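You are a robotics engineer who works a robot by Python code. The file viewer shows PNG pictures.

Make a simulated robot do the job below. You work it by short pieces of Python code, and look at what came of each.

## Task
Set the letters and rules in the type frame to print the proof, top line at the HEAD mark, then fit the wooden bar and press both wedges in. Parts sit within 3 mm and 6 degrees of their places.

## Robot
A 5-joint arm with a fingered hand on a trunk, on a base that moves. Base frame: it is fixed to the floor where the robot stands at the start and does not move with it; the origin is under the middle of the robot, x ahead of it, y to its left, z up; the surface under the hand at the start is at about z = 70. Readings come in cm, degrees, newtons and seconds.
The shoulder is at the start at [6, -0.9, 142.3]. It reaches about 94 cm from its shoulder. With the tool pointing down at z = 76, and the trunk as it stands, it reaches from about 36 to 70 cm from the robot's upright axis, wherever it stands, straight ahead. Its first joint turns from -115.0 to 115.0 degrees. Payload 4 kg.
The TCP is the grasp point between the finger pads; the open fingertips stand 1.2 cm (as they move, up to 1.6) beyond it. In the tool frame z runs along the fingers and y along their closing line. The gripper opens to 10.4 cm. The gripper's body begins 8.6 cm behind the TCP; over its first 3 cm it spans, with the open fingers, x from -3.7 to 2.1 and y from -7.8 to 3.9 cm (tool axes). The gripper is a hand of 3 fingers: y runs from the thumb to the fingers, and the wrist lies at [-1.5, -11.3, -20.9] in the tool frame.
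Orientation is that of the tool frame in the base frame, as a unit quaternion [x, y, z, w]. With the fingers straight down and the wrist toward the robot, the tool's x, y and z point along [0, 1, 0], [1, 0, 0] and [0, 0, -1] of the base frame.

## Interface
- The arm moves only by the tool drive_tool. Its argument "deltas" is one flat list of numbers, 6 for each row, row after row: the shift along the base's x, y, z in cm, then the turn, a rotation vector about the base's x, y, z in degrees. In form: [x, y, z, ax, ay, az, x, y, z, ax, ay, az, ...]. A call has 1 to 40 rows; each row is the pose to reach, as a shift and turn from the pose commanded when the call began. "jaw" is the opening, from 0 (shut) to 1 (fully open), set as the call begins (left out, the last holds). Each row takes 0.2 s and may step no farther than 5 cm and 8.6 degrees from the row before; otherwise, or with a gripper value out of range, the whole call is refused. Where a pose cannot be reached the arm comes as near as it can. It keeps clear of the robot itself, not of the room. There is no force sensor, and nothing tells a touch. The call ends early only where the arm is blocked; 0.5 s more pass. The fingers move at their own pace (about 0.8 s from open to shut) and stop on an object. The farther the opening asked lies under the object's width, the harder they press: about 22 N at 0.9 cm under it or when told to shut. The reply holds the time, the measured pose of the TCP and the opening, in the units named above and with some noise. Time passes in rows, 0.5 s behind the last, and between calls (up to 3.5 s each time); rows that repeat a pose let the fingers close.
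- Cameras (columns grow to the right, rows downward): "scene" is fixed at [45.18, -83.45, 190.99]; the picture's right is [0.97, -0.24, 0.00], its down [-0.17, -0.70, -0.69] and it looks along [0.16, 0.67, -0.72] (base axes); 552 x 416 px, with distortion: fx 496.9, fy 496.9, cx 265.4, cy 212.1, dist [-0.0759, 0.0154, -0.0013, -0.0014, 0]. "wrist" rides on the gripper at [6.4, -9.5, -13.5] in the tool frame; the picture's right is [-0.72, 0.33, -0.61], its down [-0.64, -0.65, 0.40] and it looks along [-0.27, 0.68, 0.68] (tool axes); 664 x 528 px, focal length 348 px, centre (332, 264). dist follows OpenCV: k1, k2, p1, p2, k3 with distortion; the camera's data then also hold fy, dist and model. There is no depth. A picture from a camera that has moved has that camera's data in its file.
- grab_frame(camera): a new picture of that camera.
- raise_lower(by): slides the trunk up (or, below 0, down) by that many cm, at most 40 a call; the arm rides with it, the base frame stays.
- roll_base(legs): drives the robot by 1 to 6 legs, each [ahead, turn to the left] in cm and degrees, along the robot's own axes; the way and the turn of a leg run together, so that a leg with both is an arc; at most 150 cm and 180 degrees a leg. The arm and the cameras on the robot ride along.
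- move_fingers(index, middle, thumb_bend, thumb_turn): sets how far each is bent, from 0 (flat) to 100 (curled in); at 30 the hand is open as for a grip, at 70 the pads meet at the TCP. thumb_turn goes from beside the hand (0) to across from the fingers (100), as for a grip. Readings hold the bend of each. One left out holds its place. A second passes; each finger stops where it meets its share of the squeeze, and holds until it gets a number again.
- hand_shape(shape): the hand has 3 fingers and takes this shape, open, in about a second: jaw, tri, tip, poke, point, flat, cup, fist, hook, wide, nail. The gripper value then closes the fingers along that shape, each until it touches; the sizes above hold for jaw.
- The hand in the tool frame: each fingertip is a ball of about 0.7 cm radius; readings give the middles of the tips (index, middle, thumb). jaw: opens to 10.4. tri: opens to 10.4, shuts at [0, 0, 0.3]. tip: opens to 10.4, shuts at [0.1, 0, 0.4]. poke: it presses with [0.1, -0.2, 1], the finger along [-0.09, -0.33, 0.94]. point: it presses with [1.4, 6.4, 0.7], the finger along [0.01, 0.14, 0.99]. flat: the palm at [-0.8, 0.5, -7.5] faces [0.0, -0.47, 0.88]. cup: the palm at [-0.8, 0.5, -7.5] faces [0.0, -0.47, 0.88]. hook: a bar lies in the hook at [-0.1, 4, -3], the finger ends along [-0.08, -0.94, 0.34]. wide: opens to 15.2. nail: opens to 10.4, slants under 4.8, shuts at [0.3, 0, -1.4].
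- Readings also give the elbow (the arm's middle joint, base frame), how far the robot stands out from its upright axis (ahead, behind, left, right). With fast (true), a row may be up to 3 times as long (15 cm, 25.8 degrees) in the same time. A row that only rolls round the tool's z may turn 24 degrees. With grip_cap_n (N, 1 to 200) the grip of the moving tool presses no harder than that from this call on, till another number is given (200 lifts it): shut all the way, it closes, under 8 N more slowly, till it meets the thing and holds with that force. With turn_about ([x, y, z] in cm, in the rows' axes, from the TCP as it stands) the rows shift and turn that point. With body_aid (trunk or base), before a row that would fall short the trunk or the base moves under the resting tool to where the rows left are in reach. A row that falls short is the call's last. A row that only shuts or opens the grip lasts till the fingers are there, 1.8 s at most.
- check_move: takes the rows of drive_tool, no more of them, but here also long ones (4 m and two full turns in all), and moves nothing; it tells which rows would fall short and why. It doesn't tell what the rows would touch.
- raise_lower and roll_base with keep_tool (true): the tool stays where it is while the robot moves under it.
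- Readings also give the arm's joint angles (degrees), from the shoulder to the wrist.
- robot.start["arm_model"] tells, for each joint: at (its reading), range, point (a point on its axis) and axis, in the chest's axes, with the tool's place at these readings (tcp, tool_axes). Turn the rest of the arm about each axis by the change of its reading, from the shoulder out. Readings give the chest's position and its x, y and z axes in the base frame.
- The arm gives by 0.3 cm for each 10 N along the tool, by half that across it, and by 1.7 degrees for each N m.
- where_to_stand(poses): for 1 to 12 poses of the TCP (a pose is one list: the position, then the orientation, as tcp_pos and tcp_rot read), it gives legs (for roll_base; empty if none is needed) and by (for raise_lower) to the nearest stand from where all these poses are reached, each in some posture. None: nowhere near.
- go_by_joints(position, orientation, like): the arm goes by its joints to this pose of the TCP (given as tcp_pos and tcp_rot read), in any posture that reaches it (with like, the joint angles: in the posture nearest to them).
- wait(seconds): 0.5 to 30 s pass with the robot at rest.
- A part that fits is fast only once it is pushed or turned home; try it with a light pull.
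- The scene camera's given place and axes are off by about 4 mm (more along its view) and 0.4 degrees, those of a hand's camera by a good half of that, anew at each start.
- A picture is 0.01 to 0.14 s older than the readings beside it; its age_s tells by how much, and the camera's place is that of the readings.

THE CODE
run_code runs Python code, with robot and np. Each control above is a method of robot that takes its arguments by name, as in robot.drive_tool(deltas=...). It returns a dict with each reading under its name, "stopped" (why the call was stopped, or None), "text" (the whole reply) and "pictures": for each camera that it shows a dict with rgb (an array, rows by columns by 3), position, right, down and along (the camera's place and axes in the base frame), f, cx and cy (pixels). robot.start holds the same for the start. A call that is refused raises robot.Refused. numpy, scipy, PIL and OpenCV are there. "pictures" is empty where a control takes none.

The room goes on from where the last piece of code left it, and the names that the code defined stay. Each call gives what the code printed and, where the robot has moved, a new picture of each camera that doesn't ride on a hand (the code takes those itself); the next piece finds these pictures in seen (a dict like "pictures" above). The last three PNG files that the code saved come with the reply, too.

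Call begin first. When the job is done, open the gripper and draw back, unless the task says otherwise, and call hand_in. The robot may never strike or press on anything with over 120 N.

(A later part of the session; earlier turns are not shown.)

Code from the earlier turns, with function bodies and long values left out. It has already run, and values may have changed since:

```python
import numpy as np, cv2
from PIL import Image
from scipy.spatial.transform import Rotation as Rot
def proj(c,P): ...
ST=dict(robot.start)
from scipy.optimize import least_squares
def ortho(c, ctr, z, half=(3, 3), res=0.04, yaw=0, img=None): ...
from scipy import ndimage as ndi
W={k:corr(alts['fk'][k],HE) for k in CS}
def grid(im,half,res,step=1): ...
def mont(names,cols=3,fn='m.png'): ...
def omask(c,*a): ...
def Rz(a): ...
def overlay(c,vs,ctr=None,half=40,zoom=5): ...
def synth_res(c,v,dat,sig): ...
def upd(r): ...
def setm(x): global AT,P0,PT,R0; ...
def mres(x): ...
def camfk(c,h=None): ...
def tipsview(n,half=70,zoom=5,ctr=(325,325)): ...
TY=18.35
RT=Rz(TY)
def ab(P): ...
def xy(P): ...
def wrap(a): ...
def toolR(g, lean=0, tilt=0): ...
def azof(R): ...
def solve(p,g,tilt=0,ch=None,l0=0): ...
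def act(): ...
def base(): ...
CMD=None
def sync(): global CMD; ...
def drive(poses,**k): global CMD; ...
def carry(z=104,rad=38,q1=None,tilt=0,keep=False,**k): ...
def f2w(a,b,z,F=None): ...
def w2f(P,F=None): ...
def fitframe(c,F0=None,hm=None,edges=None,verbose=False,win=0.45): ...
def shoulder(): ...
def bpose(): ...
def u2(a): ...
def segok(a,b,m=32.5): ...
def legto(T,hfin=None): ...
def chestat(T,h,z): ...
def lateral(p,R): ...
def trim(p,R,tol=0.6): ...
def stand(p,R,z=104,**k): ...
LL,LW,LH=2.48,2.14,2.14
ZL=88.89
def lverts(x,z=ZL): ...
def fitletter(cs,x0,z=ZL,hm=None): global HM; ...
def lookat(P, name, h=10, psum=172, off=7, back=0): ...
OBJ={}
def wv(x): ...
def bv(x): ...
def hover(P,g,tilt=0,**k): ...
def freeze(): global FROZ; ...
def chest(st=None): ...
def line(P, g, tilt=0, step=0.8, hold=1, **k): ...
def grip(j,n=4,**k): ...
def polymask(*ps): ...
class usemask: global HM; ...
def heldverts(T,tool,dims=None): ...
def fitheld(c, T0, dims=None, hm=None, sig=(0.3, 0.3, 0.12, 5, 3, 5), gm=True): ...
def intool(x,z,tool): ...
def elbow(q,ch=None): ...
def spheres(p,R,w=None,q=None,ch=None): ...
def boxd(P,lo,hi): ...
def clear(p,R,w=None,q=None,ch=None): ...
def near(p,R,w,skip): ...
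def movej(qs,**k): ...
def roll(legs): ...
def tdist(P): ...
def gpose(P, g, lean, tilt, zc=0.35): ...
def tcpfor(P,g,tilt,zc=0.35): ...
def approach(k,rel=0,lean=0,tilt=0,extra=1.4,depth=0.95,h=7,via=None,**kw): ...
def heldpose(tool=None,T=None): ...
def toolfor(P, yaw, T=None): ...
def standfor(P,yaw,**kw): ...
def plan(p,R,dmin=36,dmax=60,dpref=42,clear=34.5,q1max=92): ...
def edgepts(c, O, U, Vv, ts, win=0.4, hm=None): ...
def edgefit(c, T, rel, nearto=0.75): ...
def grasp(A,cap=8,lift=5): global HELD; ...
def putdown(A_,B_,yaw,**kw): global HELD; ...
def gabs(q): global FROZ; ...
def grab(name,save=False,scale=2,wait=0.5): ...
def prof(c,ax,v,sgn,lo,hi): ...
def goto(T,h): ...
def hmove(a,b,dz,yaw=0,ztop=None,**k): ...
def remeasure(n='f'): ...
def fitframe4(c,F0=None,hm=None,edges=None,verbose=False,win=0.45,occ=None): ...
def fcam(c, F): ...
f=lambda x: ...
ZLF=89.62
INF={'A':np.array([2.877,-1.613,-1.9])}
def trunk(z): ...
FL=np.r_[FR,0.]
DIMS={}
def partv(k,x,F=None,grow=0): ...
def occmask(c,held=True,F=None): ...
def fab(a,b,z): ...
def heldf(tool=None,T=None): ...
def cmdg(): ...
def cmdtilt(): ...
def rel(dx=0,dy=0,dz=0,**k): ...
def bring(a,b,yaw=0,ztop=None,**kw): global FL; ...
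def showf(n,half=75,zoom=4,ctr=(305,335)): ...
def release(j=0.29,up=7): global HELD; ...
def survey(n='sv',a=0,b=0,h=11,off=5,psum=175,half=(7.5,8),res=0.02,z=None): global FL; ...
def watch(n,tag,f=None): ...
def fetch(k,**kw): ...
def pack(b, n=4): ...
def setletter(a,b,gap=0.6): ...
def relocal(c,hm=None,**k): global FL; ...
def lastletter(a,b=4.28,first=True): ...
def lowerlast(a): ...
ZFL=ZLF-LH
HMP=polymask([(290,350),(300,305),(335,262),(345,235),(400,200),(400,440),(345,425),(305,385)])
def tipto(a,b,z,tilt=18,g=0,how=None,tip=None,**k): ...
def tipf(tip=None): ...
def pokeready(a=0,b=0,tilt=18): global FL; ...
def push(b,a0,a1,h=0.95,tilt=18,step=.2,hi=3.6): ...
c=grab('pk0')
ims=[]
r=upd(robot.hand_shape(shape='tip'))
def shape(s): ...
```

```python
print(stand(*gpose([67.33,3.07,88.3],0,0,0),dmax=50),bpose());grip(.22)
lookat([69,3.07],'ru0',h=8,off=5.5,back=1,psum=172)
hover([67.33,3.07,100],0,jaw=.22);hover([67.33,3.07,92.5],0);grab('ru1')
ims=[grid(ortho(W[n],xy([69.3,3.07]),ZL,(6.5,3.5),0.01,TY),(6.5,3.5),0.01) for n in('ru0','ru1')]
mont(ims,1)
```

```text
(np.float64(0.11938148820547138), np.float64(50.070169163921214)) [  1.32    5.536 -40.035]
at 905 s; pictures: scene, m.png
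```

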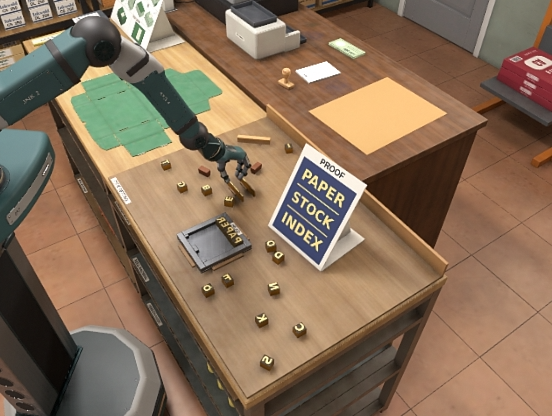

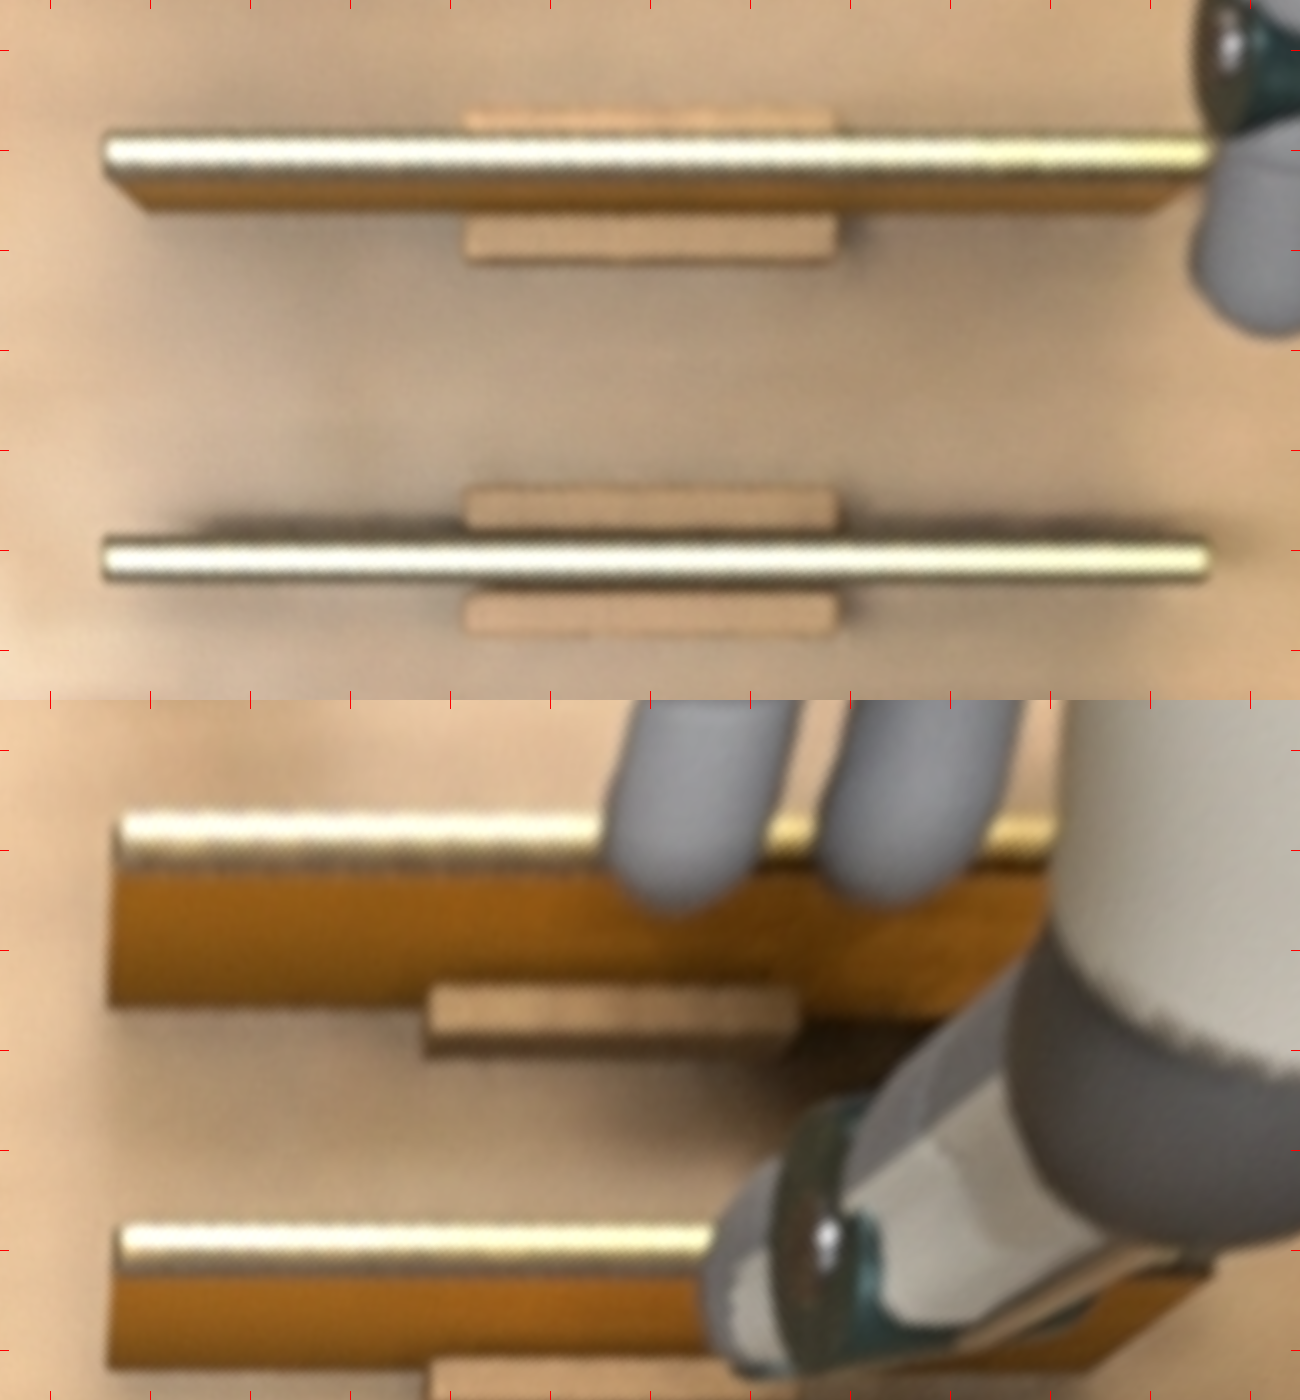

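```python
RDM=(0.5,11.0,LH);DIMS['R1']=DIMS['R2']=(0.5,11.0,LH,ZLF)
def segpts(c,P0,P1,n,hm,win=6,feat='brass',sign=1):
    # offsets (px) of an edge from the segment; brass lies on the side of -normal*sign
    img=c['rgb'].astype(np.float32);out=[];t=np.arange(-win-2,win+2,.25)
    a,b=proj(c,[P0,P1]);d=(b-a)/np.linalg.norm(b-a);nr=np.array([d[1],-d[0]])*sign
    for s_ in np.linspace(0,1,n):
        u=proj(c,P0+(P1-P0)*s_)[0];px=(u+t[None,:,None]*nr+np.array([-1,0,1])[:,None,None]*d).astype(np.float32)
        if px.min()<1 or px[...,0].max()>662 or px[...,1].max()>526 or hm[int(u[1]),int(u[0])]:continue
        pr=cv2.remap(img,px[...,0],px[...,1],cv2.INTER_CUBIC).mean(0)
        f=(pr[:,0]-pr[:,2])/(pr.sum(1)+10);g=-ndi.gaussian_filter1d(f,2,order=1) if feat=='brass' else np.linalg.norm(ndi.gaussian_filter1d(pr,2,axis=0,order=1),axis=1)/400
        g[:8]=0;g[-8:]=0;j=np.argmax(g)
        if g[j]<0.003:continue
        g2=np.linalg.norm(ndi.gaussian_filter1d(pr,2,axis=0,order=1),axis=1) if feat!='brass' else np.abs(ndi.gaussian_filter1d(pr[:,2]-.35*pr[:,0],2,order=1))
        m=np.abs(np.arange(len(t))-j)<7;w_=np.clip(g2-.5*g2[m].max(),0,None)*m
        out.append((s_,u+nr*(t*w_).sum()/w_.sum(),nr))
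    return out
HMR=polymask([(283,335),(296,322),(312,316),(345,318),(379,285),(400,430),(330,415),(285,385)],[(292,318),(295,295),(326,262),(345,232),(400,200),(379,320),(330,340)])
def slabfit(c,T,dims,hm=None,sig=(.5,.5,.06,15,1.5,3),feat='brass',y0=1.6,ret=False):
    l,w_,h=dims;hm=HMR if hm is None else hm;p,R=c['tool']
    segs=[((-l/2,y0,0),(-l/2,w_/2-.25,0),12,(0,0,-1)),((-l/2,y0,-h),(-l/2,w_/2-.25,-h),12,(0,0,1)),((-l/2,w_/2,-.25),(-l/2,w_/2,-h+.25),7,(0,-1,0))]
    def mk(x):
        M=Rot.from_rotvec(np.radians(x[3:])).as_matrix();pv=T[0]+T[1]@[0,0,-.6];return(pv+M@(T[0]-pv)+x[:3],M@T[1])
    def w3(Tx,v):return p+R@(Tx[0]+Tx[1]@np.array(v))
    x=np.zeros(6)
    for win in(9,4,3):
        Tx=mk(x);ob=[]
        for si,(a,b,n,ins) in enumerate(segs):
            A_,B_=w3(Tx,a),w3(Tx,b);ua,ub,ui=proj(c,[A_,B_,A_+.3*R@Tx[1]@np.array(ins)]);d=ub-ua;sg=-np.sign(np.array([d[1],-d[0]])@(ui-ua))
            ob+=[(np.array(a)+(np.array(b)-a)*s_,u,nr,si) for s_,u,nr in segpts(c,A_,B_,n,hm,win,feat,sg)]
        def rr(y):
            Ty=mk(y);U=proj(c,[w3(Ty,o[0]) for o in ob]);return np.r_[[(U[i]-o[1])@o[2]/.3 for i,o in enumerate(ob)],y/np.array(sig)]
        s=least_squares(rr,x,loss='soft_l1');x=s.x
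    return mk(x),x,(round(float(np.std(s.fun[:-6])*.3),2),[sum(o[3]==i for o in ob) for i in range(3)])
def ruleready(k,A0,B0):
    c=grab('ru');T,d,e=slabfit(c,intool([A0,B0,0],ZL,c['tool']),RDM,sig=(.5,.5,.02,1,.2,3));y=heldpose(CMD,T);print('rule at',y,e);return y
y=ruleready('R1',67.3,2.94)
P=np.array([y[0],y[1],ZL-.6+.35]);line(P+[0,0,2],y[3],jaw=.19);line(P,y[3],step=.5);y=ruleready('R1',y[0],y[1]);ims=[]
T0=intool(y[[0,1,3]],ZL,CMD);ims.append(overlay(W['ru'],[heldverts(T0,CMD,RDM)],(275,300),100,3))
r=grip(0,n=6,grip_cap_n=10);r=grip(0,n=3,grip_cap_n=200);c=grab('g1');T1,d,e=slabfit(c,T0,RDM);print(r['grip_width'],r['fingertips'],d,e);ims.append(overlay(c,[heldverts(T1,CMD,RDM)],(275,300),100,3))
rel(dz=1.2,step=.3);rel(dz=3);c=grab('g2');T2,d,e=slabfit(c,T1,RDM);print(ST['grip_width'],ST['fingertips'],d,e);ims.append(overlay(c,[heldverts(T2,CMD,RDM)],(275,300),100,3))
HELD=dict(k='R1',rel=0,tilt=0,lean=0,T=T2,w=2,dims=RDM);print(heldpose());mont(ims)
```

```text
rule at [67.262  2.941 88.889 -0.173  2.596] (0.45, [12, 12, 7])
rule at [67.259  2.948 88.889 -0.408  2.724] (0.66, [12, 12, 7])
0.02 [[0.91, 0.76, 0.4], [-0.81, 0.6, 0.31], [0.05, -0.7, 0.29]] [ 0.015  0.222 -0.002  3.523  0.24  -1.04 ] (0.66, [11, 12, 7])
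0.15 [[0.09, 0.85, 0.38], [-1.05, 0.51, 0.25], [0.21, -0.72, 0.32]] [  0.124   1.228  -0.004  -3.958  -0.628 -13.005] (2.25, [5, 3, 0])
[68.704  3.091 93.097 13.619  0.935]
at 916 s; pictures: scene, m.png
```

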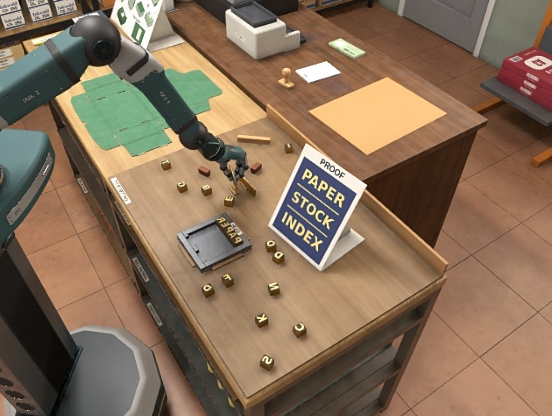

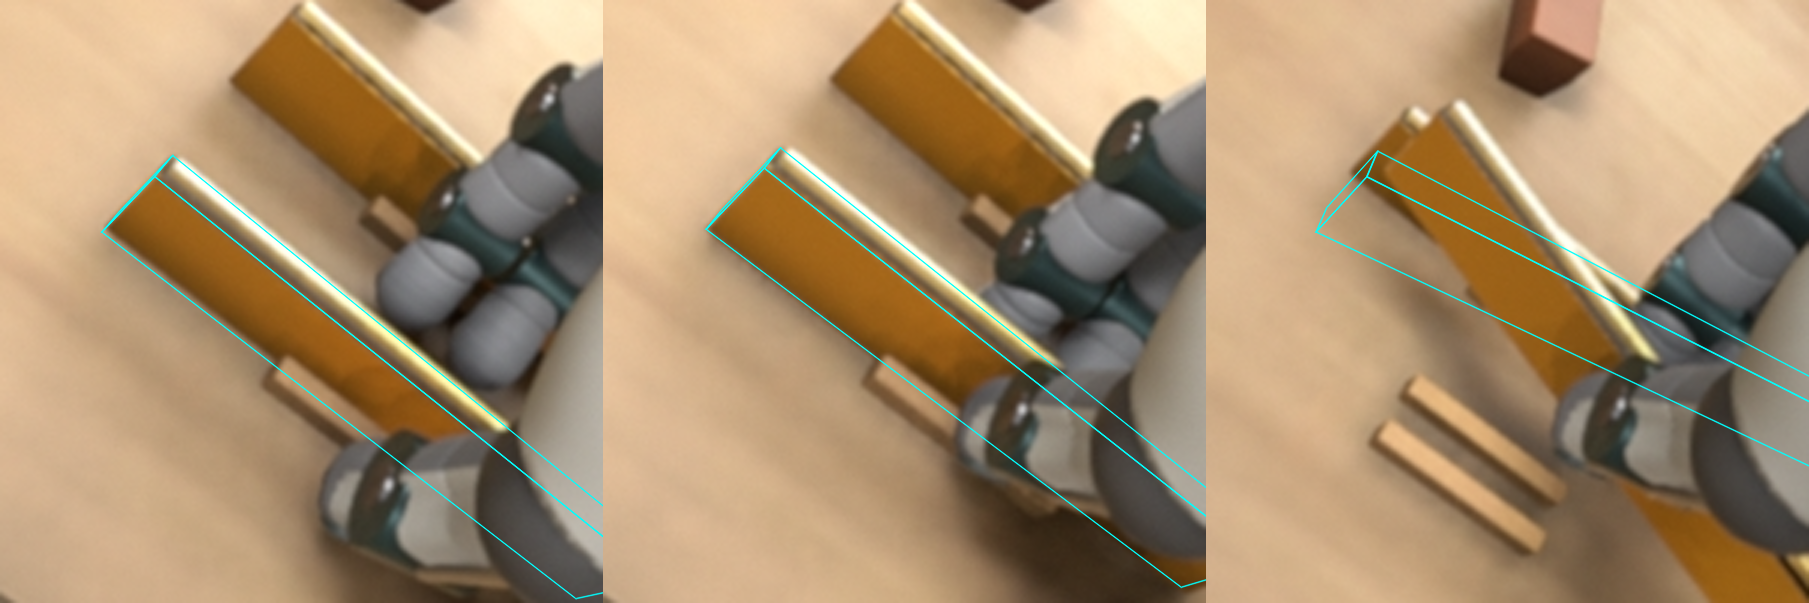

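```python
def rotT(T,rv):
    M=Rot.from_rotvec(np.radians(rv)).as_matrix();pv=T[0]+T[1]@[0,0,-.6];return(pv+M@(T[0]-pv),M@T[1])
rel(dz=2.5);rel(dx=-6,dy=0,step=1.5)
Tg=rotT(T1,[0,0,17])
for i in range(5):
    c=grab('w');T2,d,e=slabfit(c,Tg,RDM,sig=(.5,.5,.06,15,3,10));print(d,e,ST['grip_width'],ST['fingertips'],ST['bend'],heldpose(CMD,T2)[3:]);Tg=T2 if i==0 else Tg
    rel(dz=.5*(1-2*(i%2)))
HELD['T']=T2
mont([overlay(c,[heldverts(T2,c['tool'],RDM)],(320,340),140,4)],1)
```

```text
[ 0.467 -1.258  0.006 -3.122 -0.379 22.302] (2.34, [5, 5, 0]) 0.01 [[0.59, 0.73, 0.4], [-0.72, 0.68, 0.24], [0.04, -0.64, 0.33]] [70.0, 70.0, 70.0, 100.0] [-38.627   1.478]
[ 0.12  -0.143  0.002 -8.404 -1.025 -4.923] (2.24, [3, 4, 0]) 0.01 [[0.59, 0.73, 0.4], [-0.72, 0.68, 0.24], [0.04, -0.64, 0.33]] [70.0, 70.0, 70.0, 100.0] [-33.932   8.659]
[ 0.291 -0.323  0.004 -8.385 -1.031  0.478] (2.58, [4, 4, 0]) 0.01 [[0.91, 0.68, 0.52], [-0.81, 0.75, 0.38], [0.04, -0.64, 0.33]] [69.0, 70.0, 70.0, 100.0] [-39.351   8.7  ]
[ 0.147 -0.184  0.003 -9.648 -1.268 -2.99 ] (2.63, [4, 5, 0]) 0.01 [[0.91, 0.68, 0.52], [-0.92, 0.63, 0.39], [0.04, -0.64, 0.33]] [70.0, 70.0, 70.0, 100.0] [-35.951   9.917]
[ 0.11  -0.135  0.003 -6.505 -2.803 -1.617] (2.83, [5, 6, 0]) 0.01 [[0.91, 0.68, 0.52], [-0.92, 0.63, 0.39], [0.04, -0.64, 0.33]] [70.0, 70.0, 70.0, 100.0] [-37.107   6.921]
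at 924 s; pictures: scene, m.png
```

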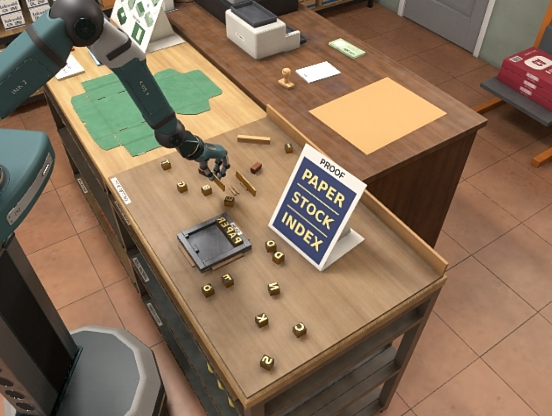

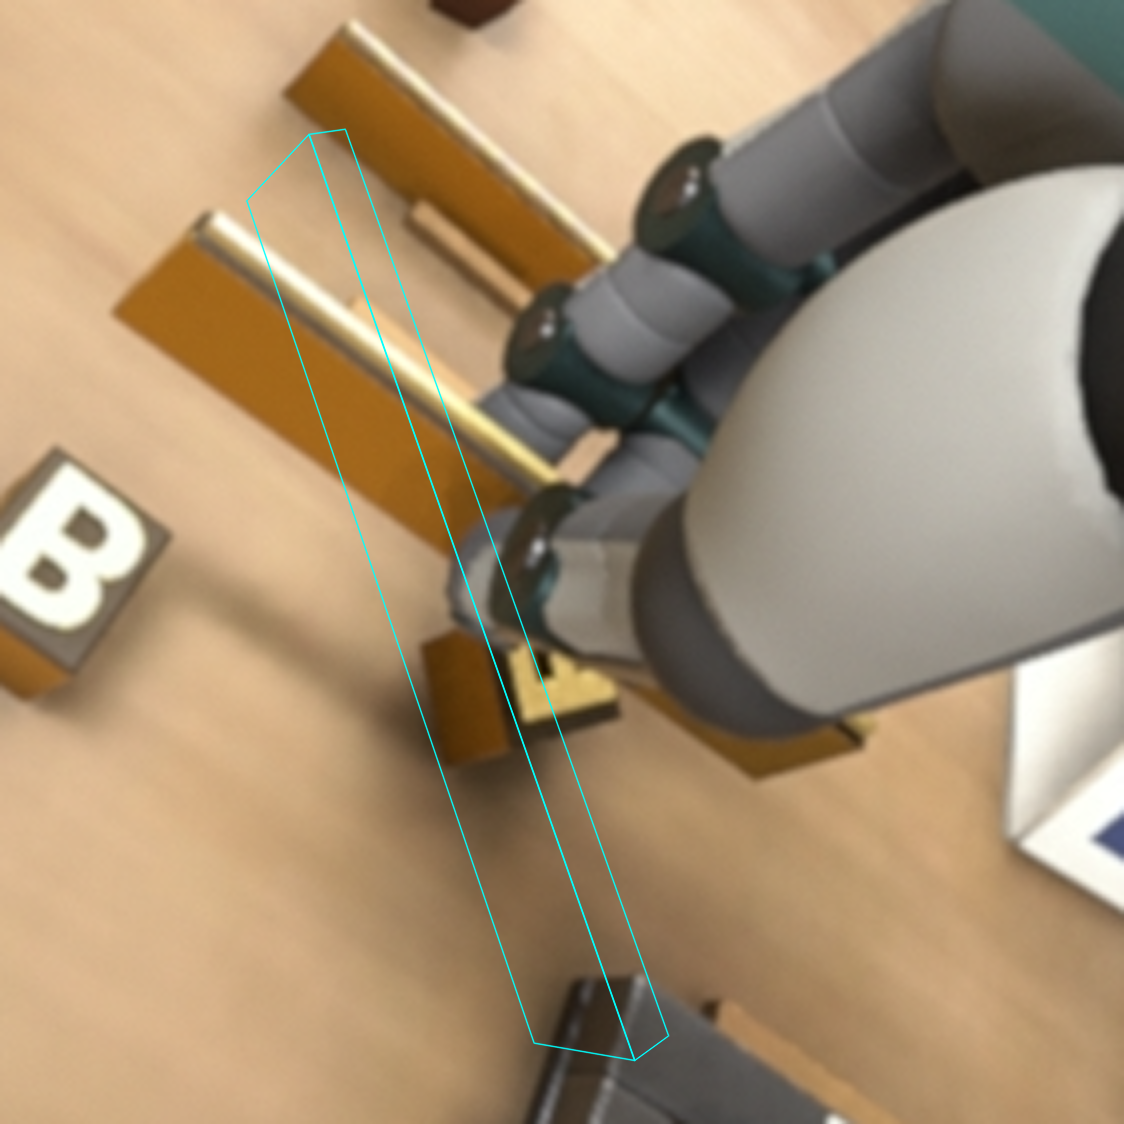

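```python
def watchr(n,tag,f=None):
    o=[]
    for i in range(n):
        if f:f(i)
        c=grab('w');T,d,e=slabfit(c,T1,RDM,sig=(.5,.5,.06,15,2,8));h=heldpose(CMD,T);t=ST['fingertips']
        o.append('%.1f/%.1f/%.2f(%.2f)'%(d[5],d[3],t[0][0],e[0]))
    print(tag,' '.join(o),ST['grip_width'],ST['fingertips'],ST['bend']);return T
ud=lambda i:rel(dz=.5*(1-2*(i%2)))
watchr(10,'shut',ud)
grip(0.012,n=4);T2=watchr(14,'0.12cm',ud)
HELD['T']=T2;c=W['w']
mont([overlay(c,[heldverts(T2,c['tool'],RDM)],(320,340),140,3)],1)
```

```text
shut -1.3/-2.8/0.91(0.06) -1.4/-2.9/0.91(0.07) -1.4/-2.9/0.91(0.06) -1.4/-2.9/0.91(0.05) -1.4/-2.8/0.91(0.06) -1.4/-2.9/0.91(0.08) -1.3/-2.9/0.91(0.06) -1.3/-2.8/0.91(0.06) -1.8/-3.0/0.91(0.10) -3.3/-3.0/0.91(0.11) 0.01 [[0.91, 0.68, 0.52], [-0.84, 0.71, 0.29], [0.04, -0.64, 0.33]] [70.0, 70.0, 70.0, 100.0]
0.12cm -4.3/-2.8/1.10(0.15) -4.2/-3.5/1.10(0.14) -3.9/-3.5/1.10(0.14) -3.5/-3.6/0.98(0.10) 2.6/-5.2/0.98(0.05) 2.6/-5.1/0.98(0.04) 1.1/-4.9/1.10(0.09) 0.9/-1.8/1.07(0.06) 0.2/-1.7/1.07(0.07) 1.2/-2.1/0.83(0.07) -1.0/-2.2/0.90(0.08) -1.0/-2.2/0.90(0.08) 22.7/-1.5/1.15(1.91) -2.5/-4.0/0.47(0.07) 0.01 [[0.47, 0.6, 0.45], [-0.77, 0.75, 0.24], [-0.13, -0.86, 0.25]] [70.0, 70.0, 70.0, 100.0]
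at 952 s; pictures: scene, m.png
```

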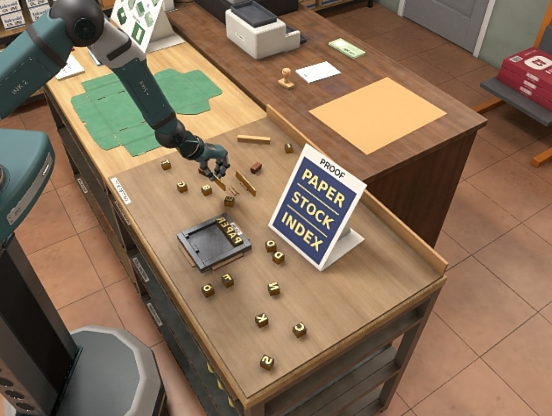

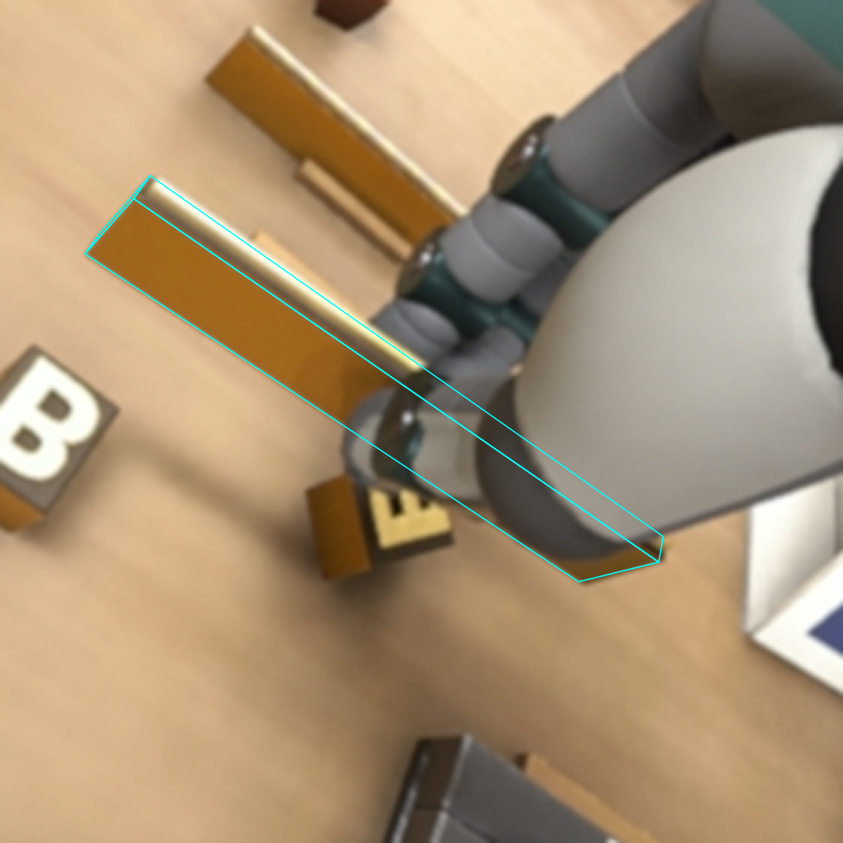

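```python
grip(0,n=4,grip_cap_n=6);T2=watchr(14,'6N',ud)
HELD['T']=T2;c=W['w']
mont([overlay(c,[heldverts(T2,c['tool'],RDM)],(320,340),140,3)],1)
```

```text
6N -2.6/-4.9/0.77(0.12) -2.7/-4.9/0.77(0.11) -1.4/-4.6/0.96(0.10) -1.3/-4.5/0.96(0.09) -1.2/-3.9/1.01(0.08) -1.1/-3.9/1.01(0.09) -1.1/-3.9/1.01(0.08) -1.2/-3.9/1.01(0.09) -1.1/-3.8/1.01(0.08) -1.1/-3.9/1.01(0.08) -1.1/-3.8/1.01(0.07) -1.1/-3.9/1.01(0.08) -1.1/-3.9/1.01(0.07) -1.1/-3.9/1.01(0.07) 0.01 [[1.01, 0.67, 0.38], [-0.79, 0.77, 0.41], [0.05, -0.9, 0.25]] [69.0, 69.0, 70.0, 100.0]
at 969 s; pictures: scene, m.png
```

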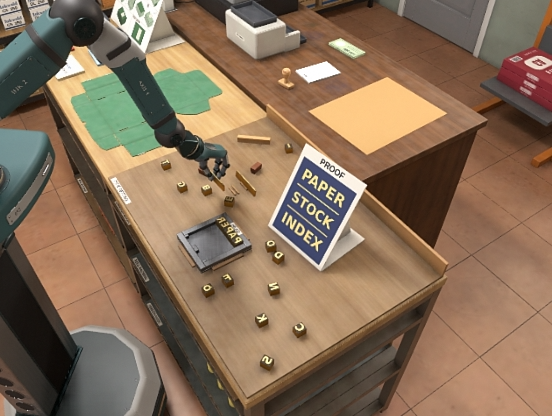

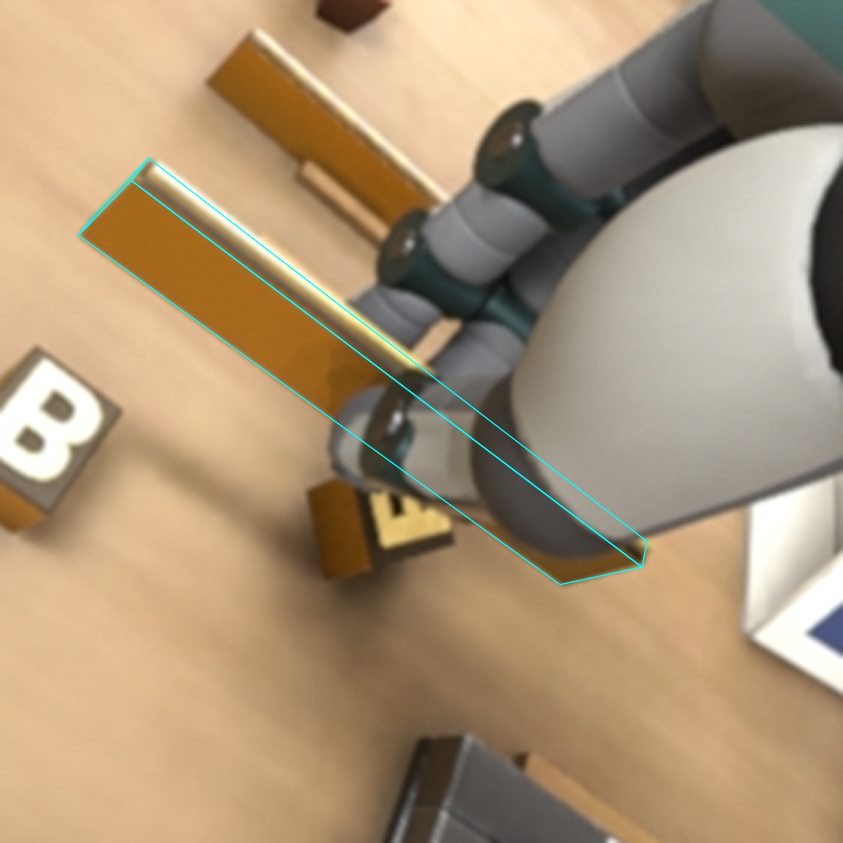

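```python
TR0=T1
def remr(n='f',feat='brass',T0=None,hm=None,y0=1.6):
    c=grab(n);T1_,d,e=slabfit(c,HELD['T'] if T0 is None else T0,HELD['dims'],sig=(.5,.5,.05,15,1.5,8),feat=feat,hm=hm,y0=y0)
    ok=e[0]<.45 and min(e[1])>=4
    if ok:HELD['T']=T1_
    else:print('in-hand reading rejected')
    r=relocal(c,hm=HMR if hm is None else hm);M=RT.T@CMD[1]@HELD['T'][1]
    print(n,'in hand',d,e,'frame',*r,'\n   -> part',heldf()[:4],'top leans to head %.1f, left end up %.1f'%(np.degrees(np.arcsin(M[0,2])),np.degrees(np.arcsin(M[2,1]))),ST['grip_width']);return ok
bring(1.5,0);remr('f0');hmove(1.5,0,1.9,step=.5);remr('f1')
mont([showf('f1',150,4,(300,345))],1)
```

```text
stand [ 0.3 40.9]
lean -0.1 picked with 0
f0 in hand [-0.08   0.054 -0.     0.908 -1.009 -0.292] (0.09, [12, 12, 7]) frame [-0.022 -0.089 -0.196  0.1  ] (18, 34, 0.022) 
   -> part [ 1.583  0.023 93.521  0.513] top leans to head 0.6, left end up -0.8 0.0
f1 in hand [ 0.21  -0.006 -0.     0.241 -1.436  0.913] (0.16, [12, 12, 7]) frame [ 0.032 -0.081 -0.433  0.154] (16, 34, 0.03) 
   -> part [ 1.451  0.222 91.467 -0.693] top leans to head 0.9, left end up -1.8 0.0
at 988 s; pictures: scene, m.png
```

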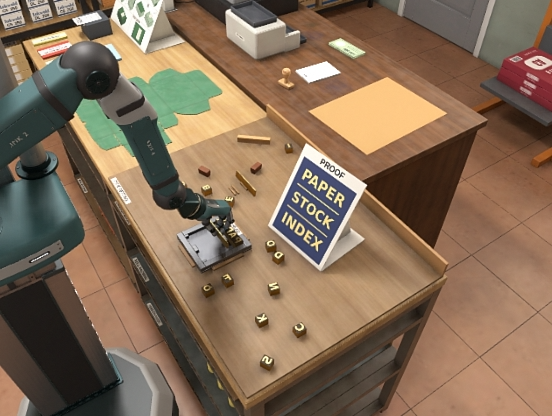

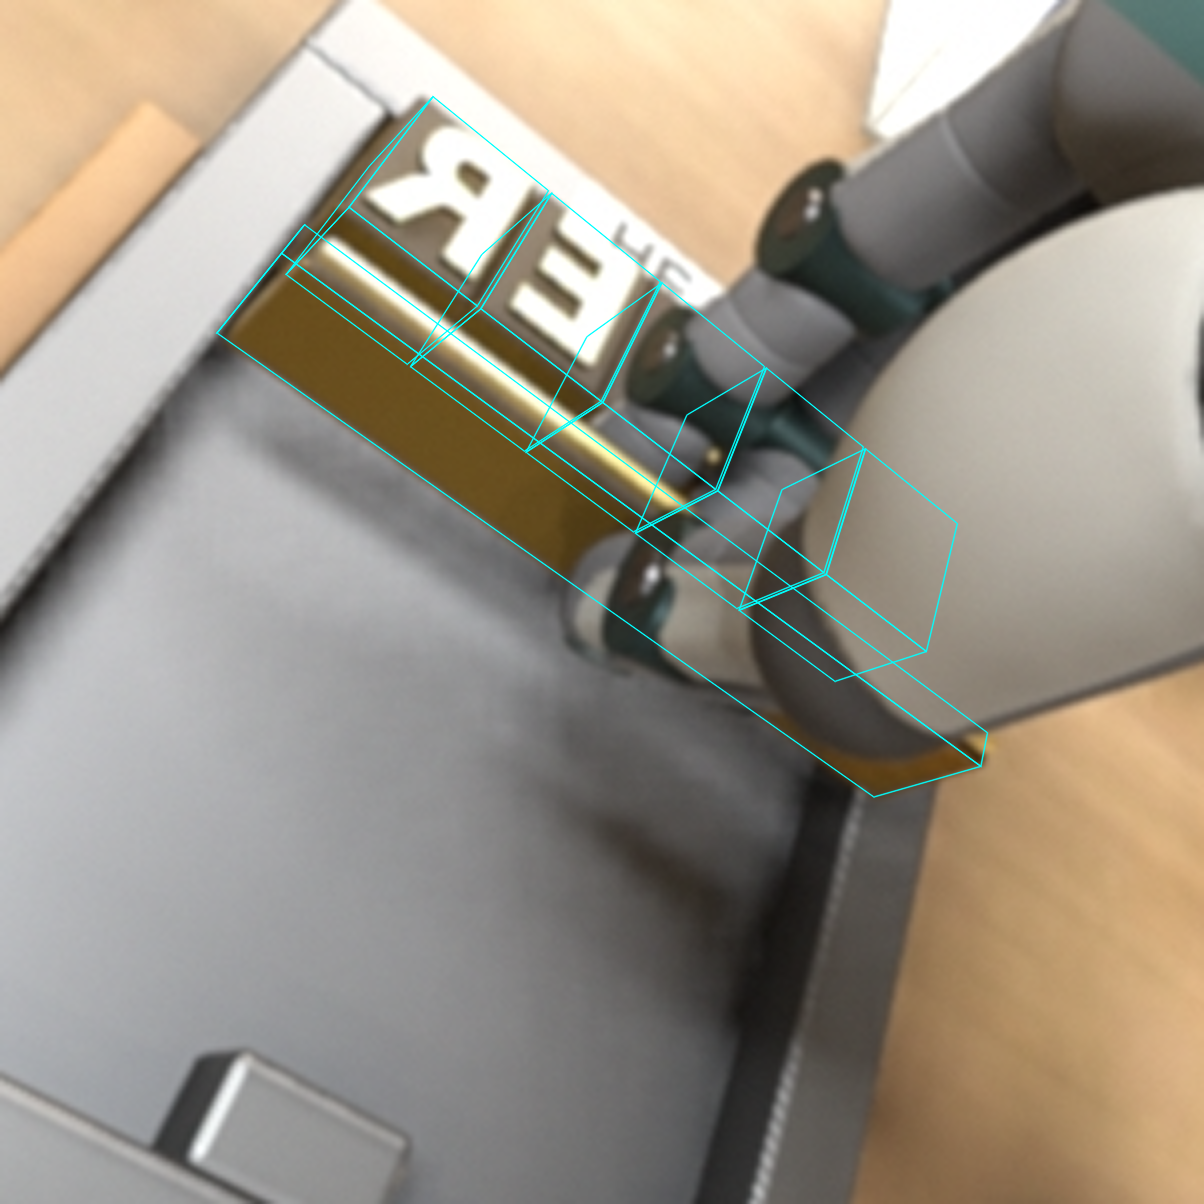

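```python
def segpts(c,P0,P1,n,hm,win=6,feat='brass',sign=1):
    img=c['rgb'].astype(np.float32);out=[];t=np.arange(-win-2,win+2,.25)
    a,b=proj(c,[P0,P1]);d=(b-a)/np.linalg.norm(b-a);nr=np.array([d[1],-d[0]])*sign
    for s_ in np.linspace(0,1,n):
        u=proj(c,P0+(P1-P0)*s_)[0];px=(u+t[None,:,None]*nr+np.array([-1,0,1])[:,None,None]*d).astype(np.float32)
        if px.min()<1 or px[...,0].max()>662 or px[...,1].max()>526 or hm[int(u[1]),int(u[0])]:continue
        pr=cv2.remap(img,px[...,0],px[...,1],cv2.INTER_CUBIC).mean(0)
        f=(pr[:,0]-pr[:,2])/(pr.sum(1)+10);g=-ndi.gaussian_filter1d(f,2,order=1) if feat=='brass' else np.linalg.norm(ndi.gaussian_filter1d(pr,2,axis=0,order=1),axis=1)/400
        g[:8]=0;g[-8:]=0;j=np.argmax(g)
        if g[j]<0.003:continue
        m=np.abs(np.arange(len(t))-j)<6;w_=np.clip(g-.6*g[j],0,None)*m
        out.append((s_,u+nr*(t*w_).sum()/w_.sum(),nr))
    return out
def slabfit(c,T,dims,hm=None,sig=(.5,.5,.06,15,1.5,3),feat='brass',y0=1.6,wins=(7,3,2.5),right=True):
    l,w_,h=dims;hm=HMR if hm is None else hm;p,R=c['tool']
    segs=[((-l/2,y0,0),(-l/2,w_/2-.25,0),12,(0,0,-1)),((-l/2,y0,-h),(-l/2,w_/2-.25,-h),12,(0,0,1)),((-l/2,w_/2,-.25),(-l/2,w_/2,-h+.25),7,(0,-1,0))]
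    if right:segs+=[((-l/2,-w_/2,-.6),(-l/2,-w_/2,-h+.25),5,(0,1,0)),((-l/2,-w_/2+.25,-h),(-l/2,-w_/2+1.2,-h),4,(0,0,1))]
    def mk(x):
        M=Rot.from_rotvec(np.radians(x[3:])).as_matrix();pv=T[0]+T[1]@[0,0,-.6];return(pv+M@(T[0]-pv)+x[:3],M@T[1])
    def w3(Tx,v):return p+R@(Tx[0]+Tx[1]@np.array(v))
    x=np.zeros(6);Z=np.zeros_like(hm)
    for win in wins:
        Tx=mk(x);ob=[]
        for si,(a,b,n,ins) in enumerate(segs):
            A_,B_=w3(Tx,a),w3(Tx,b);ua,ub,ui=proj(c,[A_,B_,A_+.3*R@Tx[1]@np.array(ins)]);d=ub-ua;sg=-np.sign(np.array([d[1],-d[0]])@(ui-ua))
            ob+=[(np.array(a)+(np.array(b)-a)*s_,u,nr,si) for s_,u,nr in segpts(c,A_,B_,n,hm if si<3 else Z,min(win,3.5) if si>=2 else win,feat,sg)]
        def rr(y):
            Ty=mk(y);U=proj(c,[w3(Ty,o[0]) for o in ob]);return np.r_[[(U[i]-o[1])@o[2]/.3 for i,o in enumerate(ob)],y/np.array(sig)]
        s=least_squares(rr,x,loss='cauchy');x=s.x
    return mk(x),x,(round(float(np.median(np.abs(s.fun[:-6]))*.45),2),[sum(o[3]==i for o in ob) for i in range(3)])
Ta,d,e=slabfit(W['f0'],TR0,RDM,sig=(.5,.5,.1,15,2,8));print(d,e)
Tb,d,e=slabfit(W['f1'],Ta,RDM,sig=(.5,.5,.1,15,2,8));print(d,e)
HELD['T']=Ta
hmove(1.5,0,1.5,step=.3);remr('f2')
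def ends(n):
    c=W[n];v=heldverts(HELD['T'],c['tool'],HELD['dims']);o=[]
    for sg in(1,-1):
        ctr=proj(c,v[2 if sg>0 else 0])[0];o.append(overlay(c,[v],ctr,25,11))
    return o
mont(ends('f2'),2)
```

```text
[-0.036 -0.044  0.133 -3.691 -0.78  -1.337] (0.06, [12, 12, 7])
[ 0.002 -0.004 -0.001  0.025  0.279 -0.101] (0.1, [12, 12, 7])
f2 in hand [ 0.002 -0.006 -0.001  0.116  0.402 -0.132] (0.13, [12, 12, 7]) frame [-0.021  0.013 -0.134  0.065] (12, 34, 0.02) 
   -> part [ 1.548 -0.103 91.21  -0.166] top leans to head -0.1, left end up 0.2 0.0
at 989 s; pictures: scene, m.png
```

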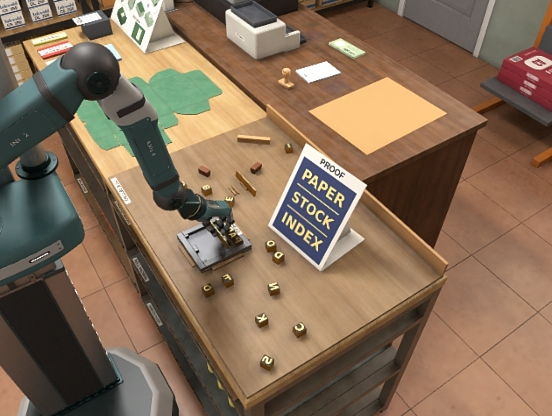

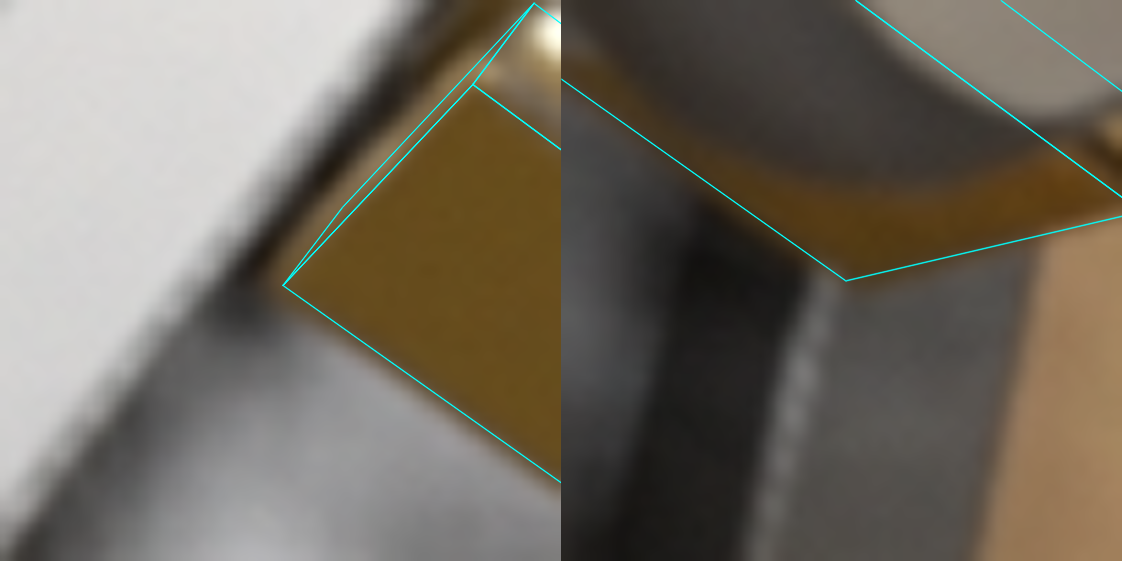

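```python
hmove(1.5,0,1.35,step=.3);remr('f2')
x=heldf();rel(dy=-x[1],dz=-.3,step=.15);remr('f3')
x=heldf();rel(dy=-x[1]*.6,dz=-.3,step=.15);remr('f4')
mont(ends('f4'),2)
```

```text
f2 in hand [ 0.001 -0.003  0.001 -0.25   0.097  0.012] (0.13, [12, 12, 7]) frame [ 0.079  0.003  0.092 -0.022] (12, 35, 0.016) 
   -> part [ 1.395  0.005 91.055 -0.241] top leans to head -0.3, left end up 0.2 0.0
f3 in hand [-0.001  0.004  0.007  0.101  0.031 -0.017] (0.14, [12, 12, 7]) frame [ 0.015 -0.003 -0.015 -0.006] (10, 34, 0.017) 
   -> part [ 1.464  0.006 90.732 -0.116] top leans to head -0.2, left end up 0.2 0.0
f4 in hand [ 0.011 -0.016 -0.025 -0.009  0.29  -0.214] (0.17, [12, 12, 7]) frame [ 0.029 -0.047  0.079 -0.074] (10, 35, 0.015) 
   -> part [ 1.435  0.053 90.526  0.003] top leans to head -0.2, left end up 0.5 0.0
at 993 s; pictures: scene, m.png
```

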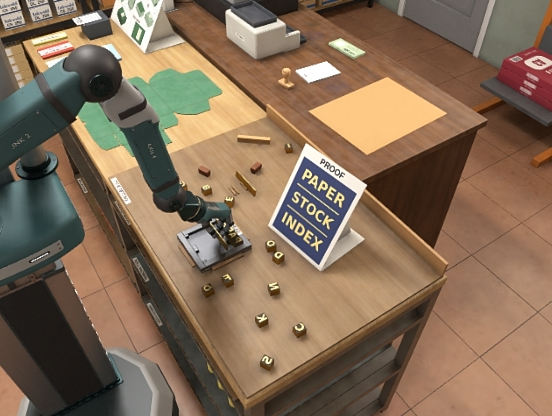

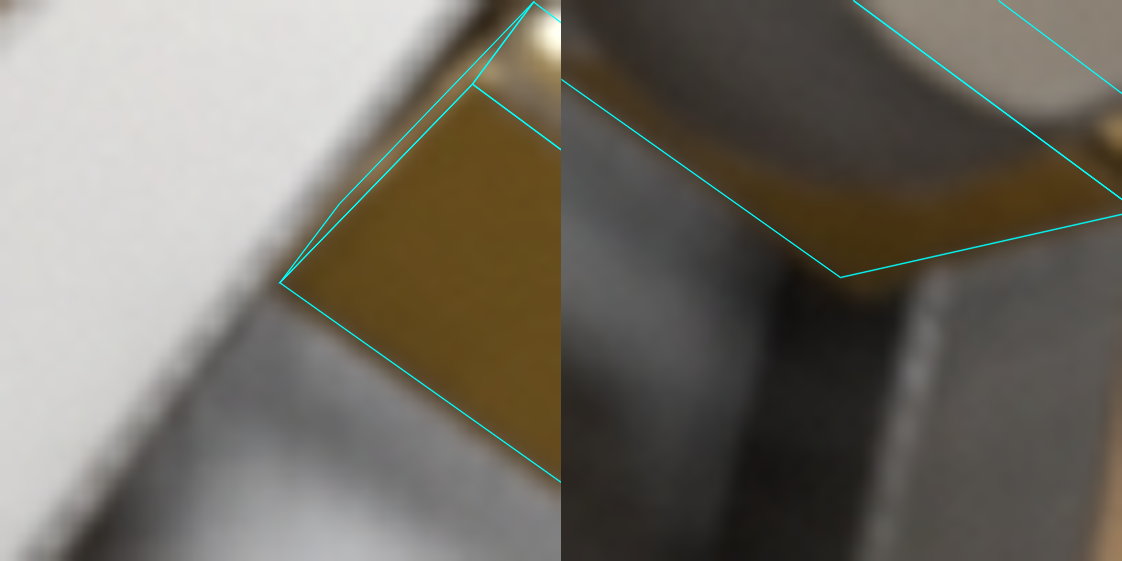

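```python
x=heldf();rel(dy=-x[1]*.6,dx=1.5-x[0],dz=ZLF+.2-x[2],step=.15);remr('f5')
x=heldf();rel(dz=ZLF-0.03-x[2],step=.1);remr('f6');ims=[showf('f6',130,3,(300,345))]
grip(0.06,n=4);remr('f7');grip(0.105,n=4);remr('f8');print(ST['fingertips']);ims.append(showf('f8',130,3,(300,345)));mont(ims,2)
```

```text
f5 in hand [ 0.037  0.297  0.427  2.239 -2.472  5.384] (0.16, [12, 12, 7]) frame [ 0.076 -0.091  0.077 -0.186] (9, 34, 0.015) 
   -> part [ 1.777  0.116 89.504 -5.402] top leans to head 2.2, left end up -2.0 0.0
f6 in hand [ 0.006  0.069  0.101 -0.079 -0.046  0.048] (0.15, [12, 12, 7]) frame [ 0.094 -0.079  0.035 -0.117] (9, 34, 0.018) 
   -> part [ 1.828  0.11  89.419 -5.411] top leans to head 2.1, left end up -2.0 0.0
f7 in hand [-0.123 -0.282 -0.04   3.055  0.106 -3.105] (0.13, [12, 12, 7]) frame [ 0.269 -0.031  0.065 -0.152] (13, 33, 0.017) 
   -> part [ 1.395 -0.051 89.492 -2.31 ] top leans to head 5.1, left end up -2.0 0.53
f8 in hand [ 0.033 -0.221 -0.035  0.016 -1.895  1.049] (0.14, [12, 12, 7]) frame [ 0.124 -0.025 -0.03  -0.244] (10, 33, 0.02) 
   -> part [ 1.323  0.006 89.617 -3.429] top leans to head 5.2, left end up -3.9 1.17
[[0.85, 1.34, 0.5], [-0.88, 1.42, 0.51], [0.07, -1.33, 0.37]]
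at 1000 s; pictures: scene, m.png
```

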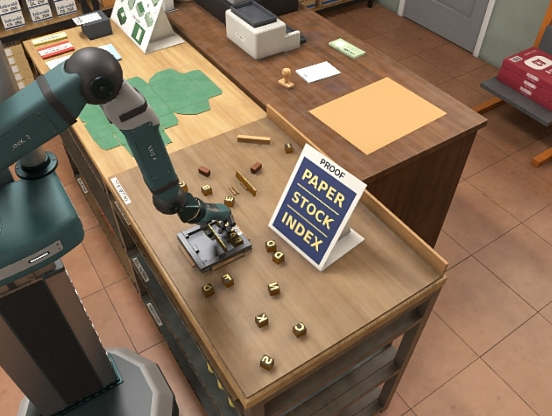

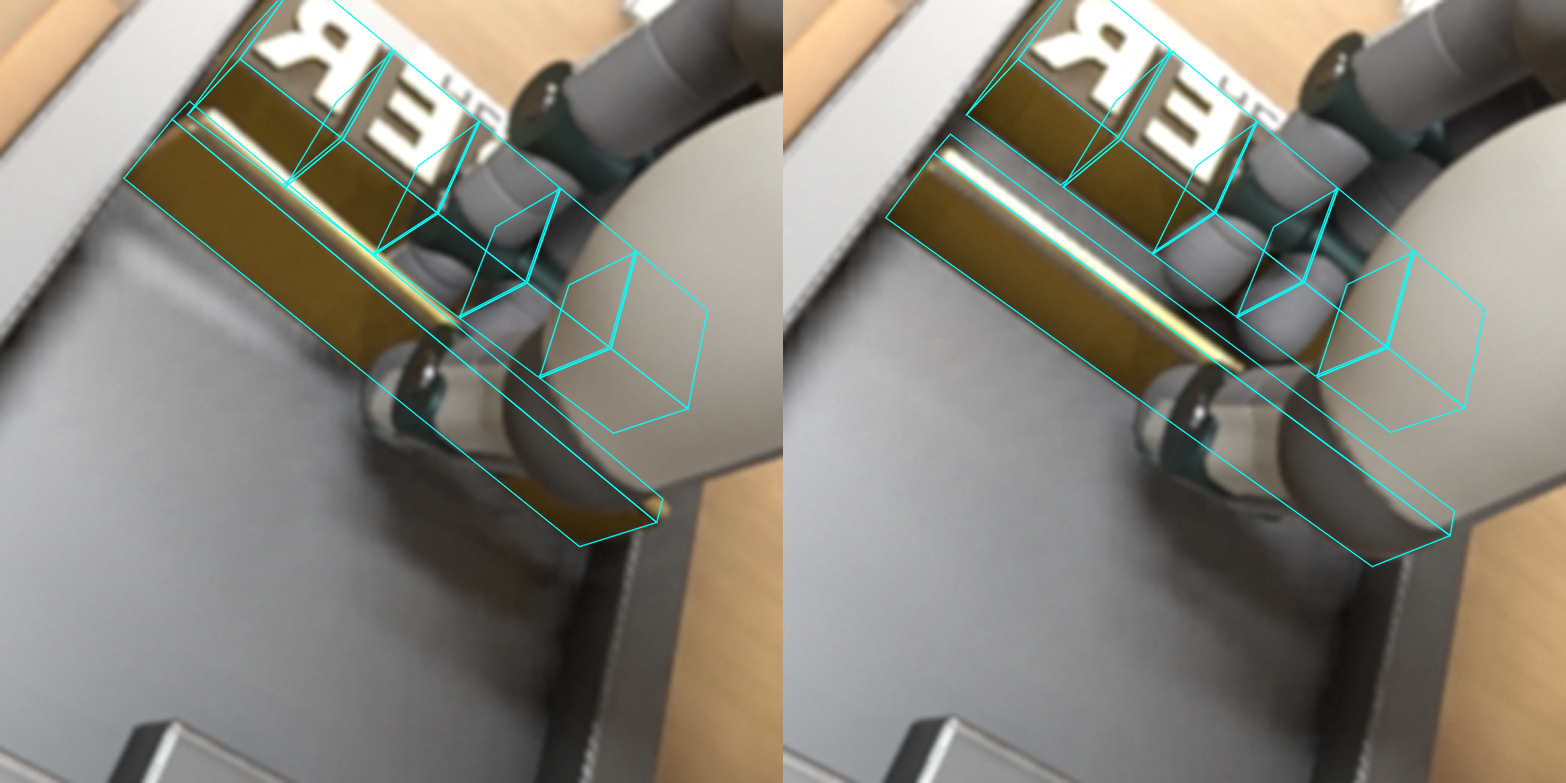

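```python
def fpose(a,b,yaw,zt,tool):
    p,R=tool;return R.T@(f2w(a,b,zt+FL[3],FL)-p),R.T@Rz(yaw+FL[2]+TY)
c=grab('f9');print(relocal(c,hm=HMR))
T,d,e=slabfit(c,fpose(1.2,0,0,ZLF,c['tool']),RDM,sig=(.05,.5,.03,15,.3,5),right=False);M=RT.T@CMD[1]@T[1]
print(d,e,heldf(CMD,T),np.degrees(np.arcsin(M[0,2])),[w2f(CMD[0]+CMD[1]@t,FL)-[0,0,FL[3]] for t in ST['fingertips']])
Image.fromarray(overlay(c,[heldverts(T,CMD,RDM)],(300,345),130,4)).save('a.png')
```

```text
(array([ 0.105, -0.002, -0.017, -0.211]), (10, 33, 0.017))
[-0.063 -0.133  0.    -4.115 -0.231  0.773] (0.13, [12, 12, 7]) [ 1.022 -0.053 89.618 -0.791  4.116] -4.0930419723648646 [array([ 2.646,  0.786, 89.413]), array([ 2.686, -0.898, 89.49 ]), array([-0.054,  0.116, 89.537])]
at 1001 s; pictures: scene, a.png
```

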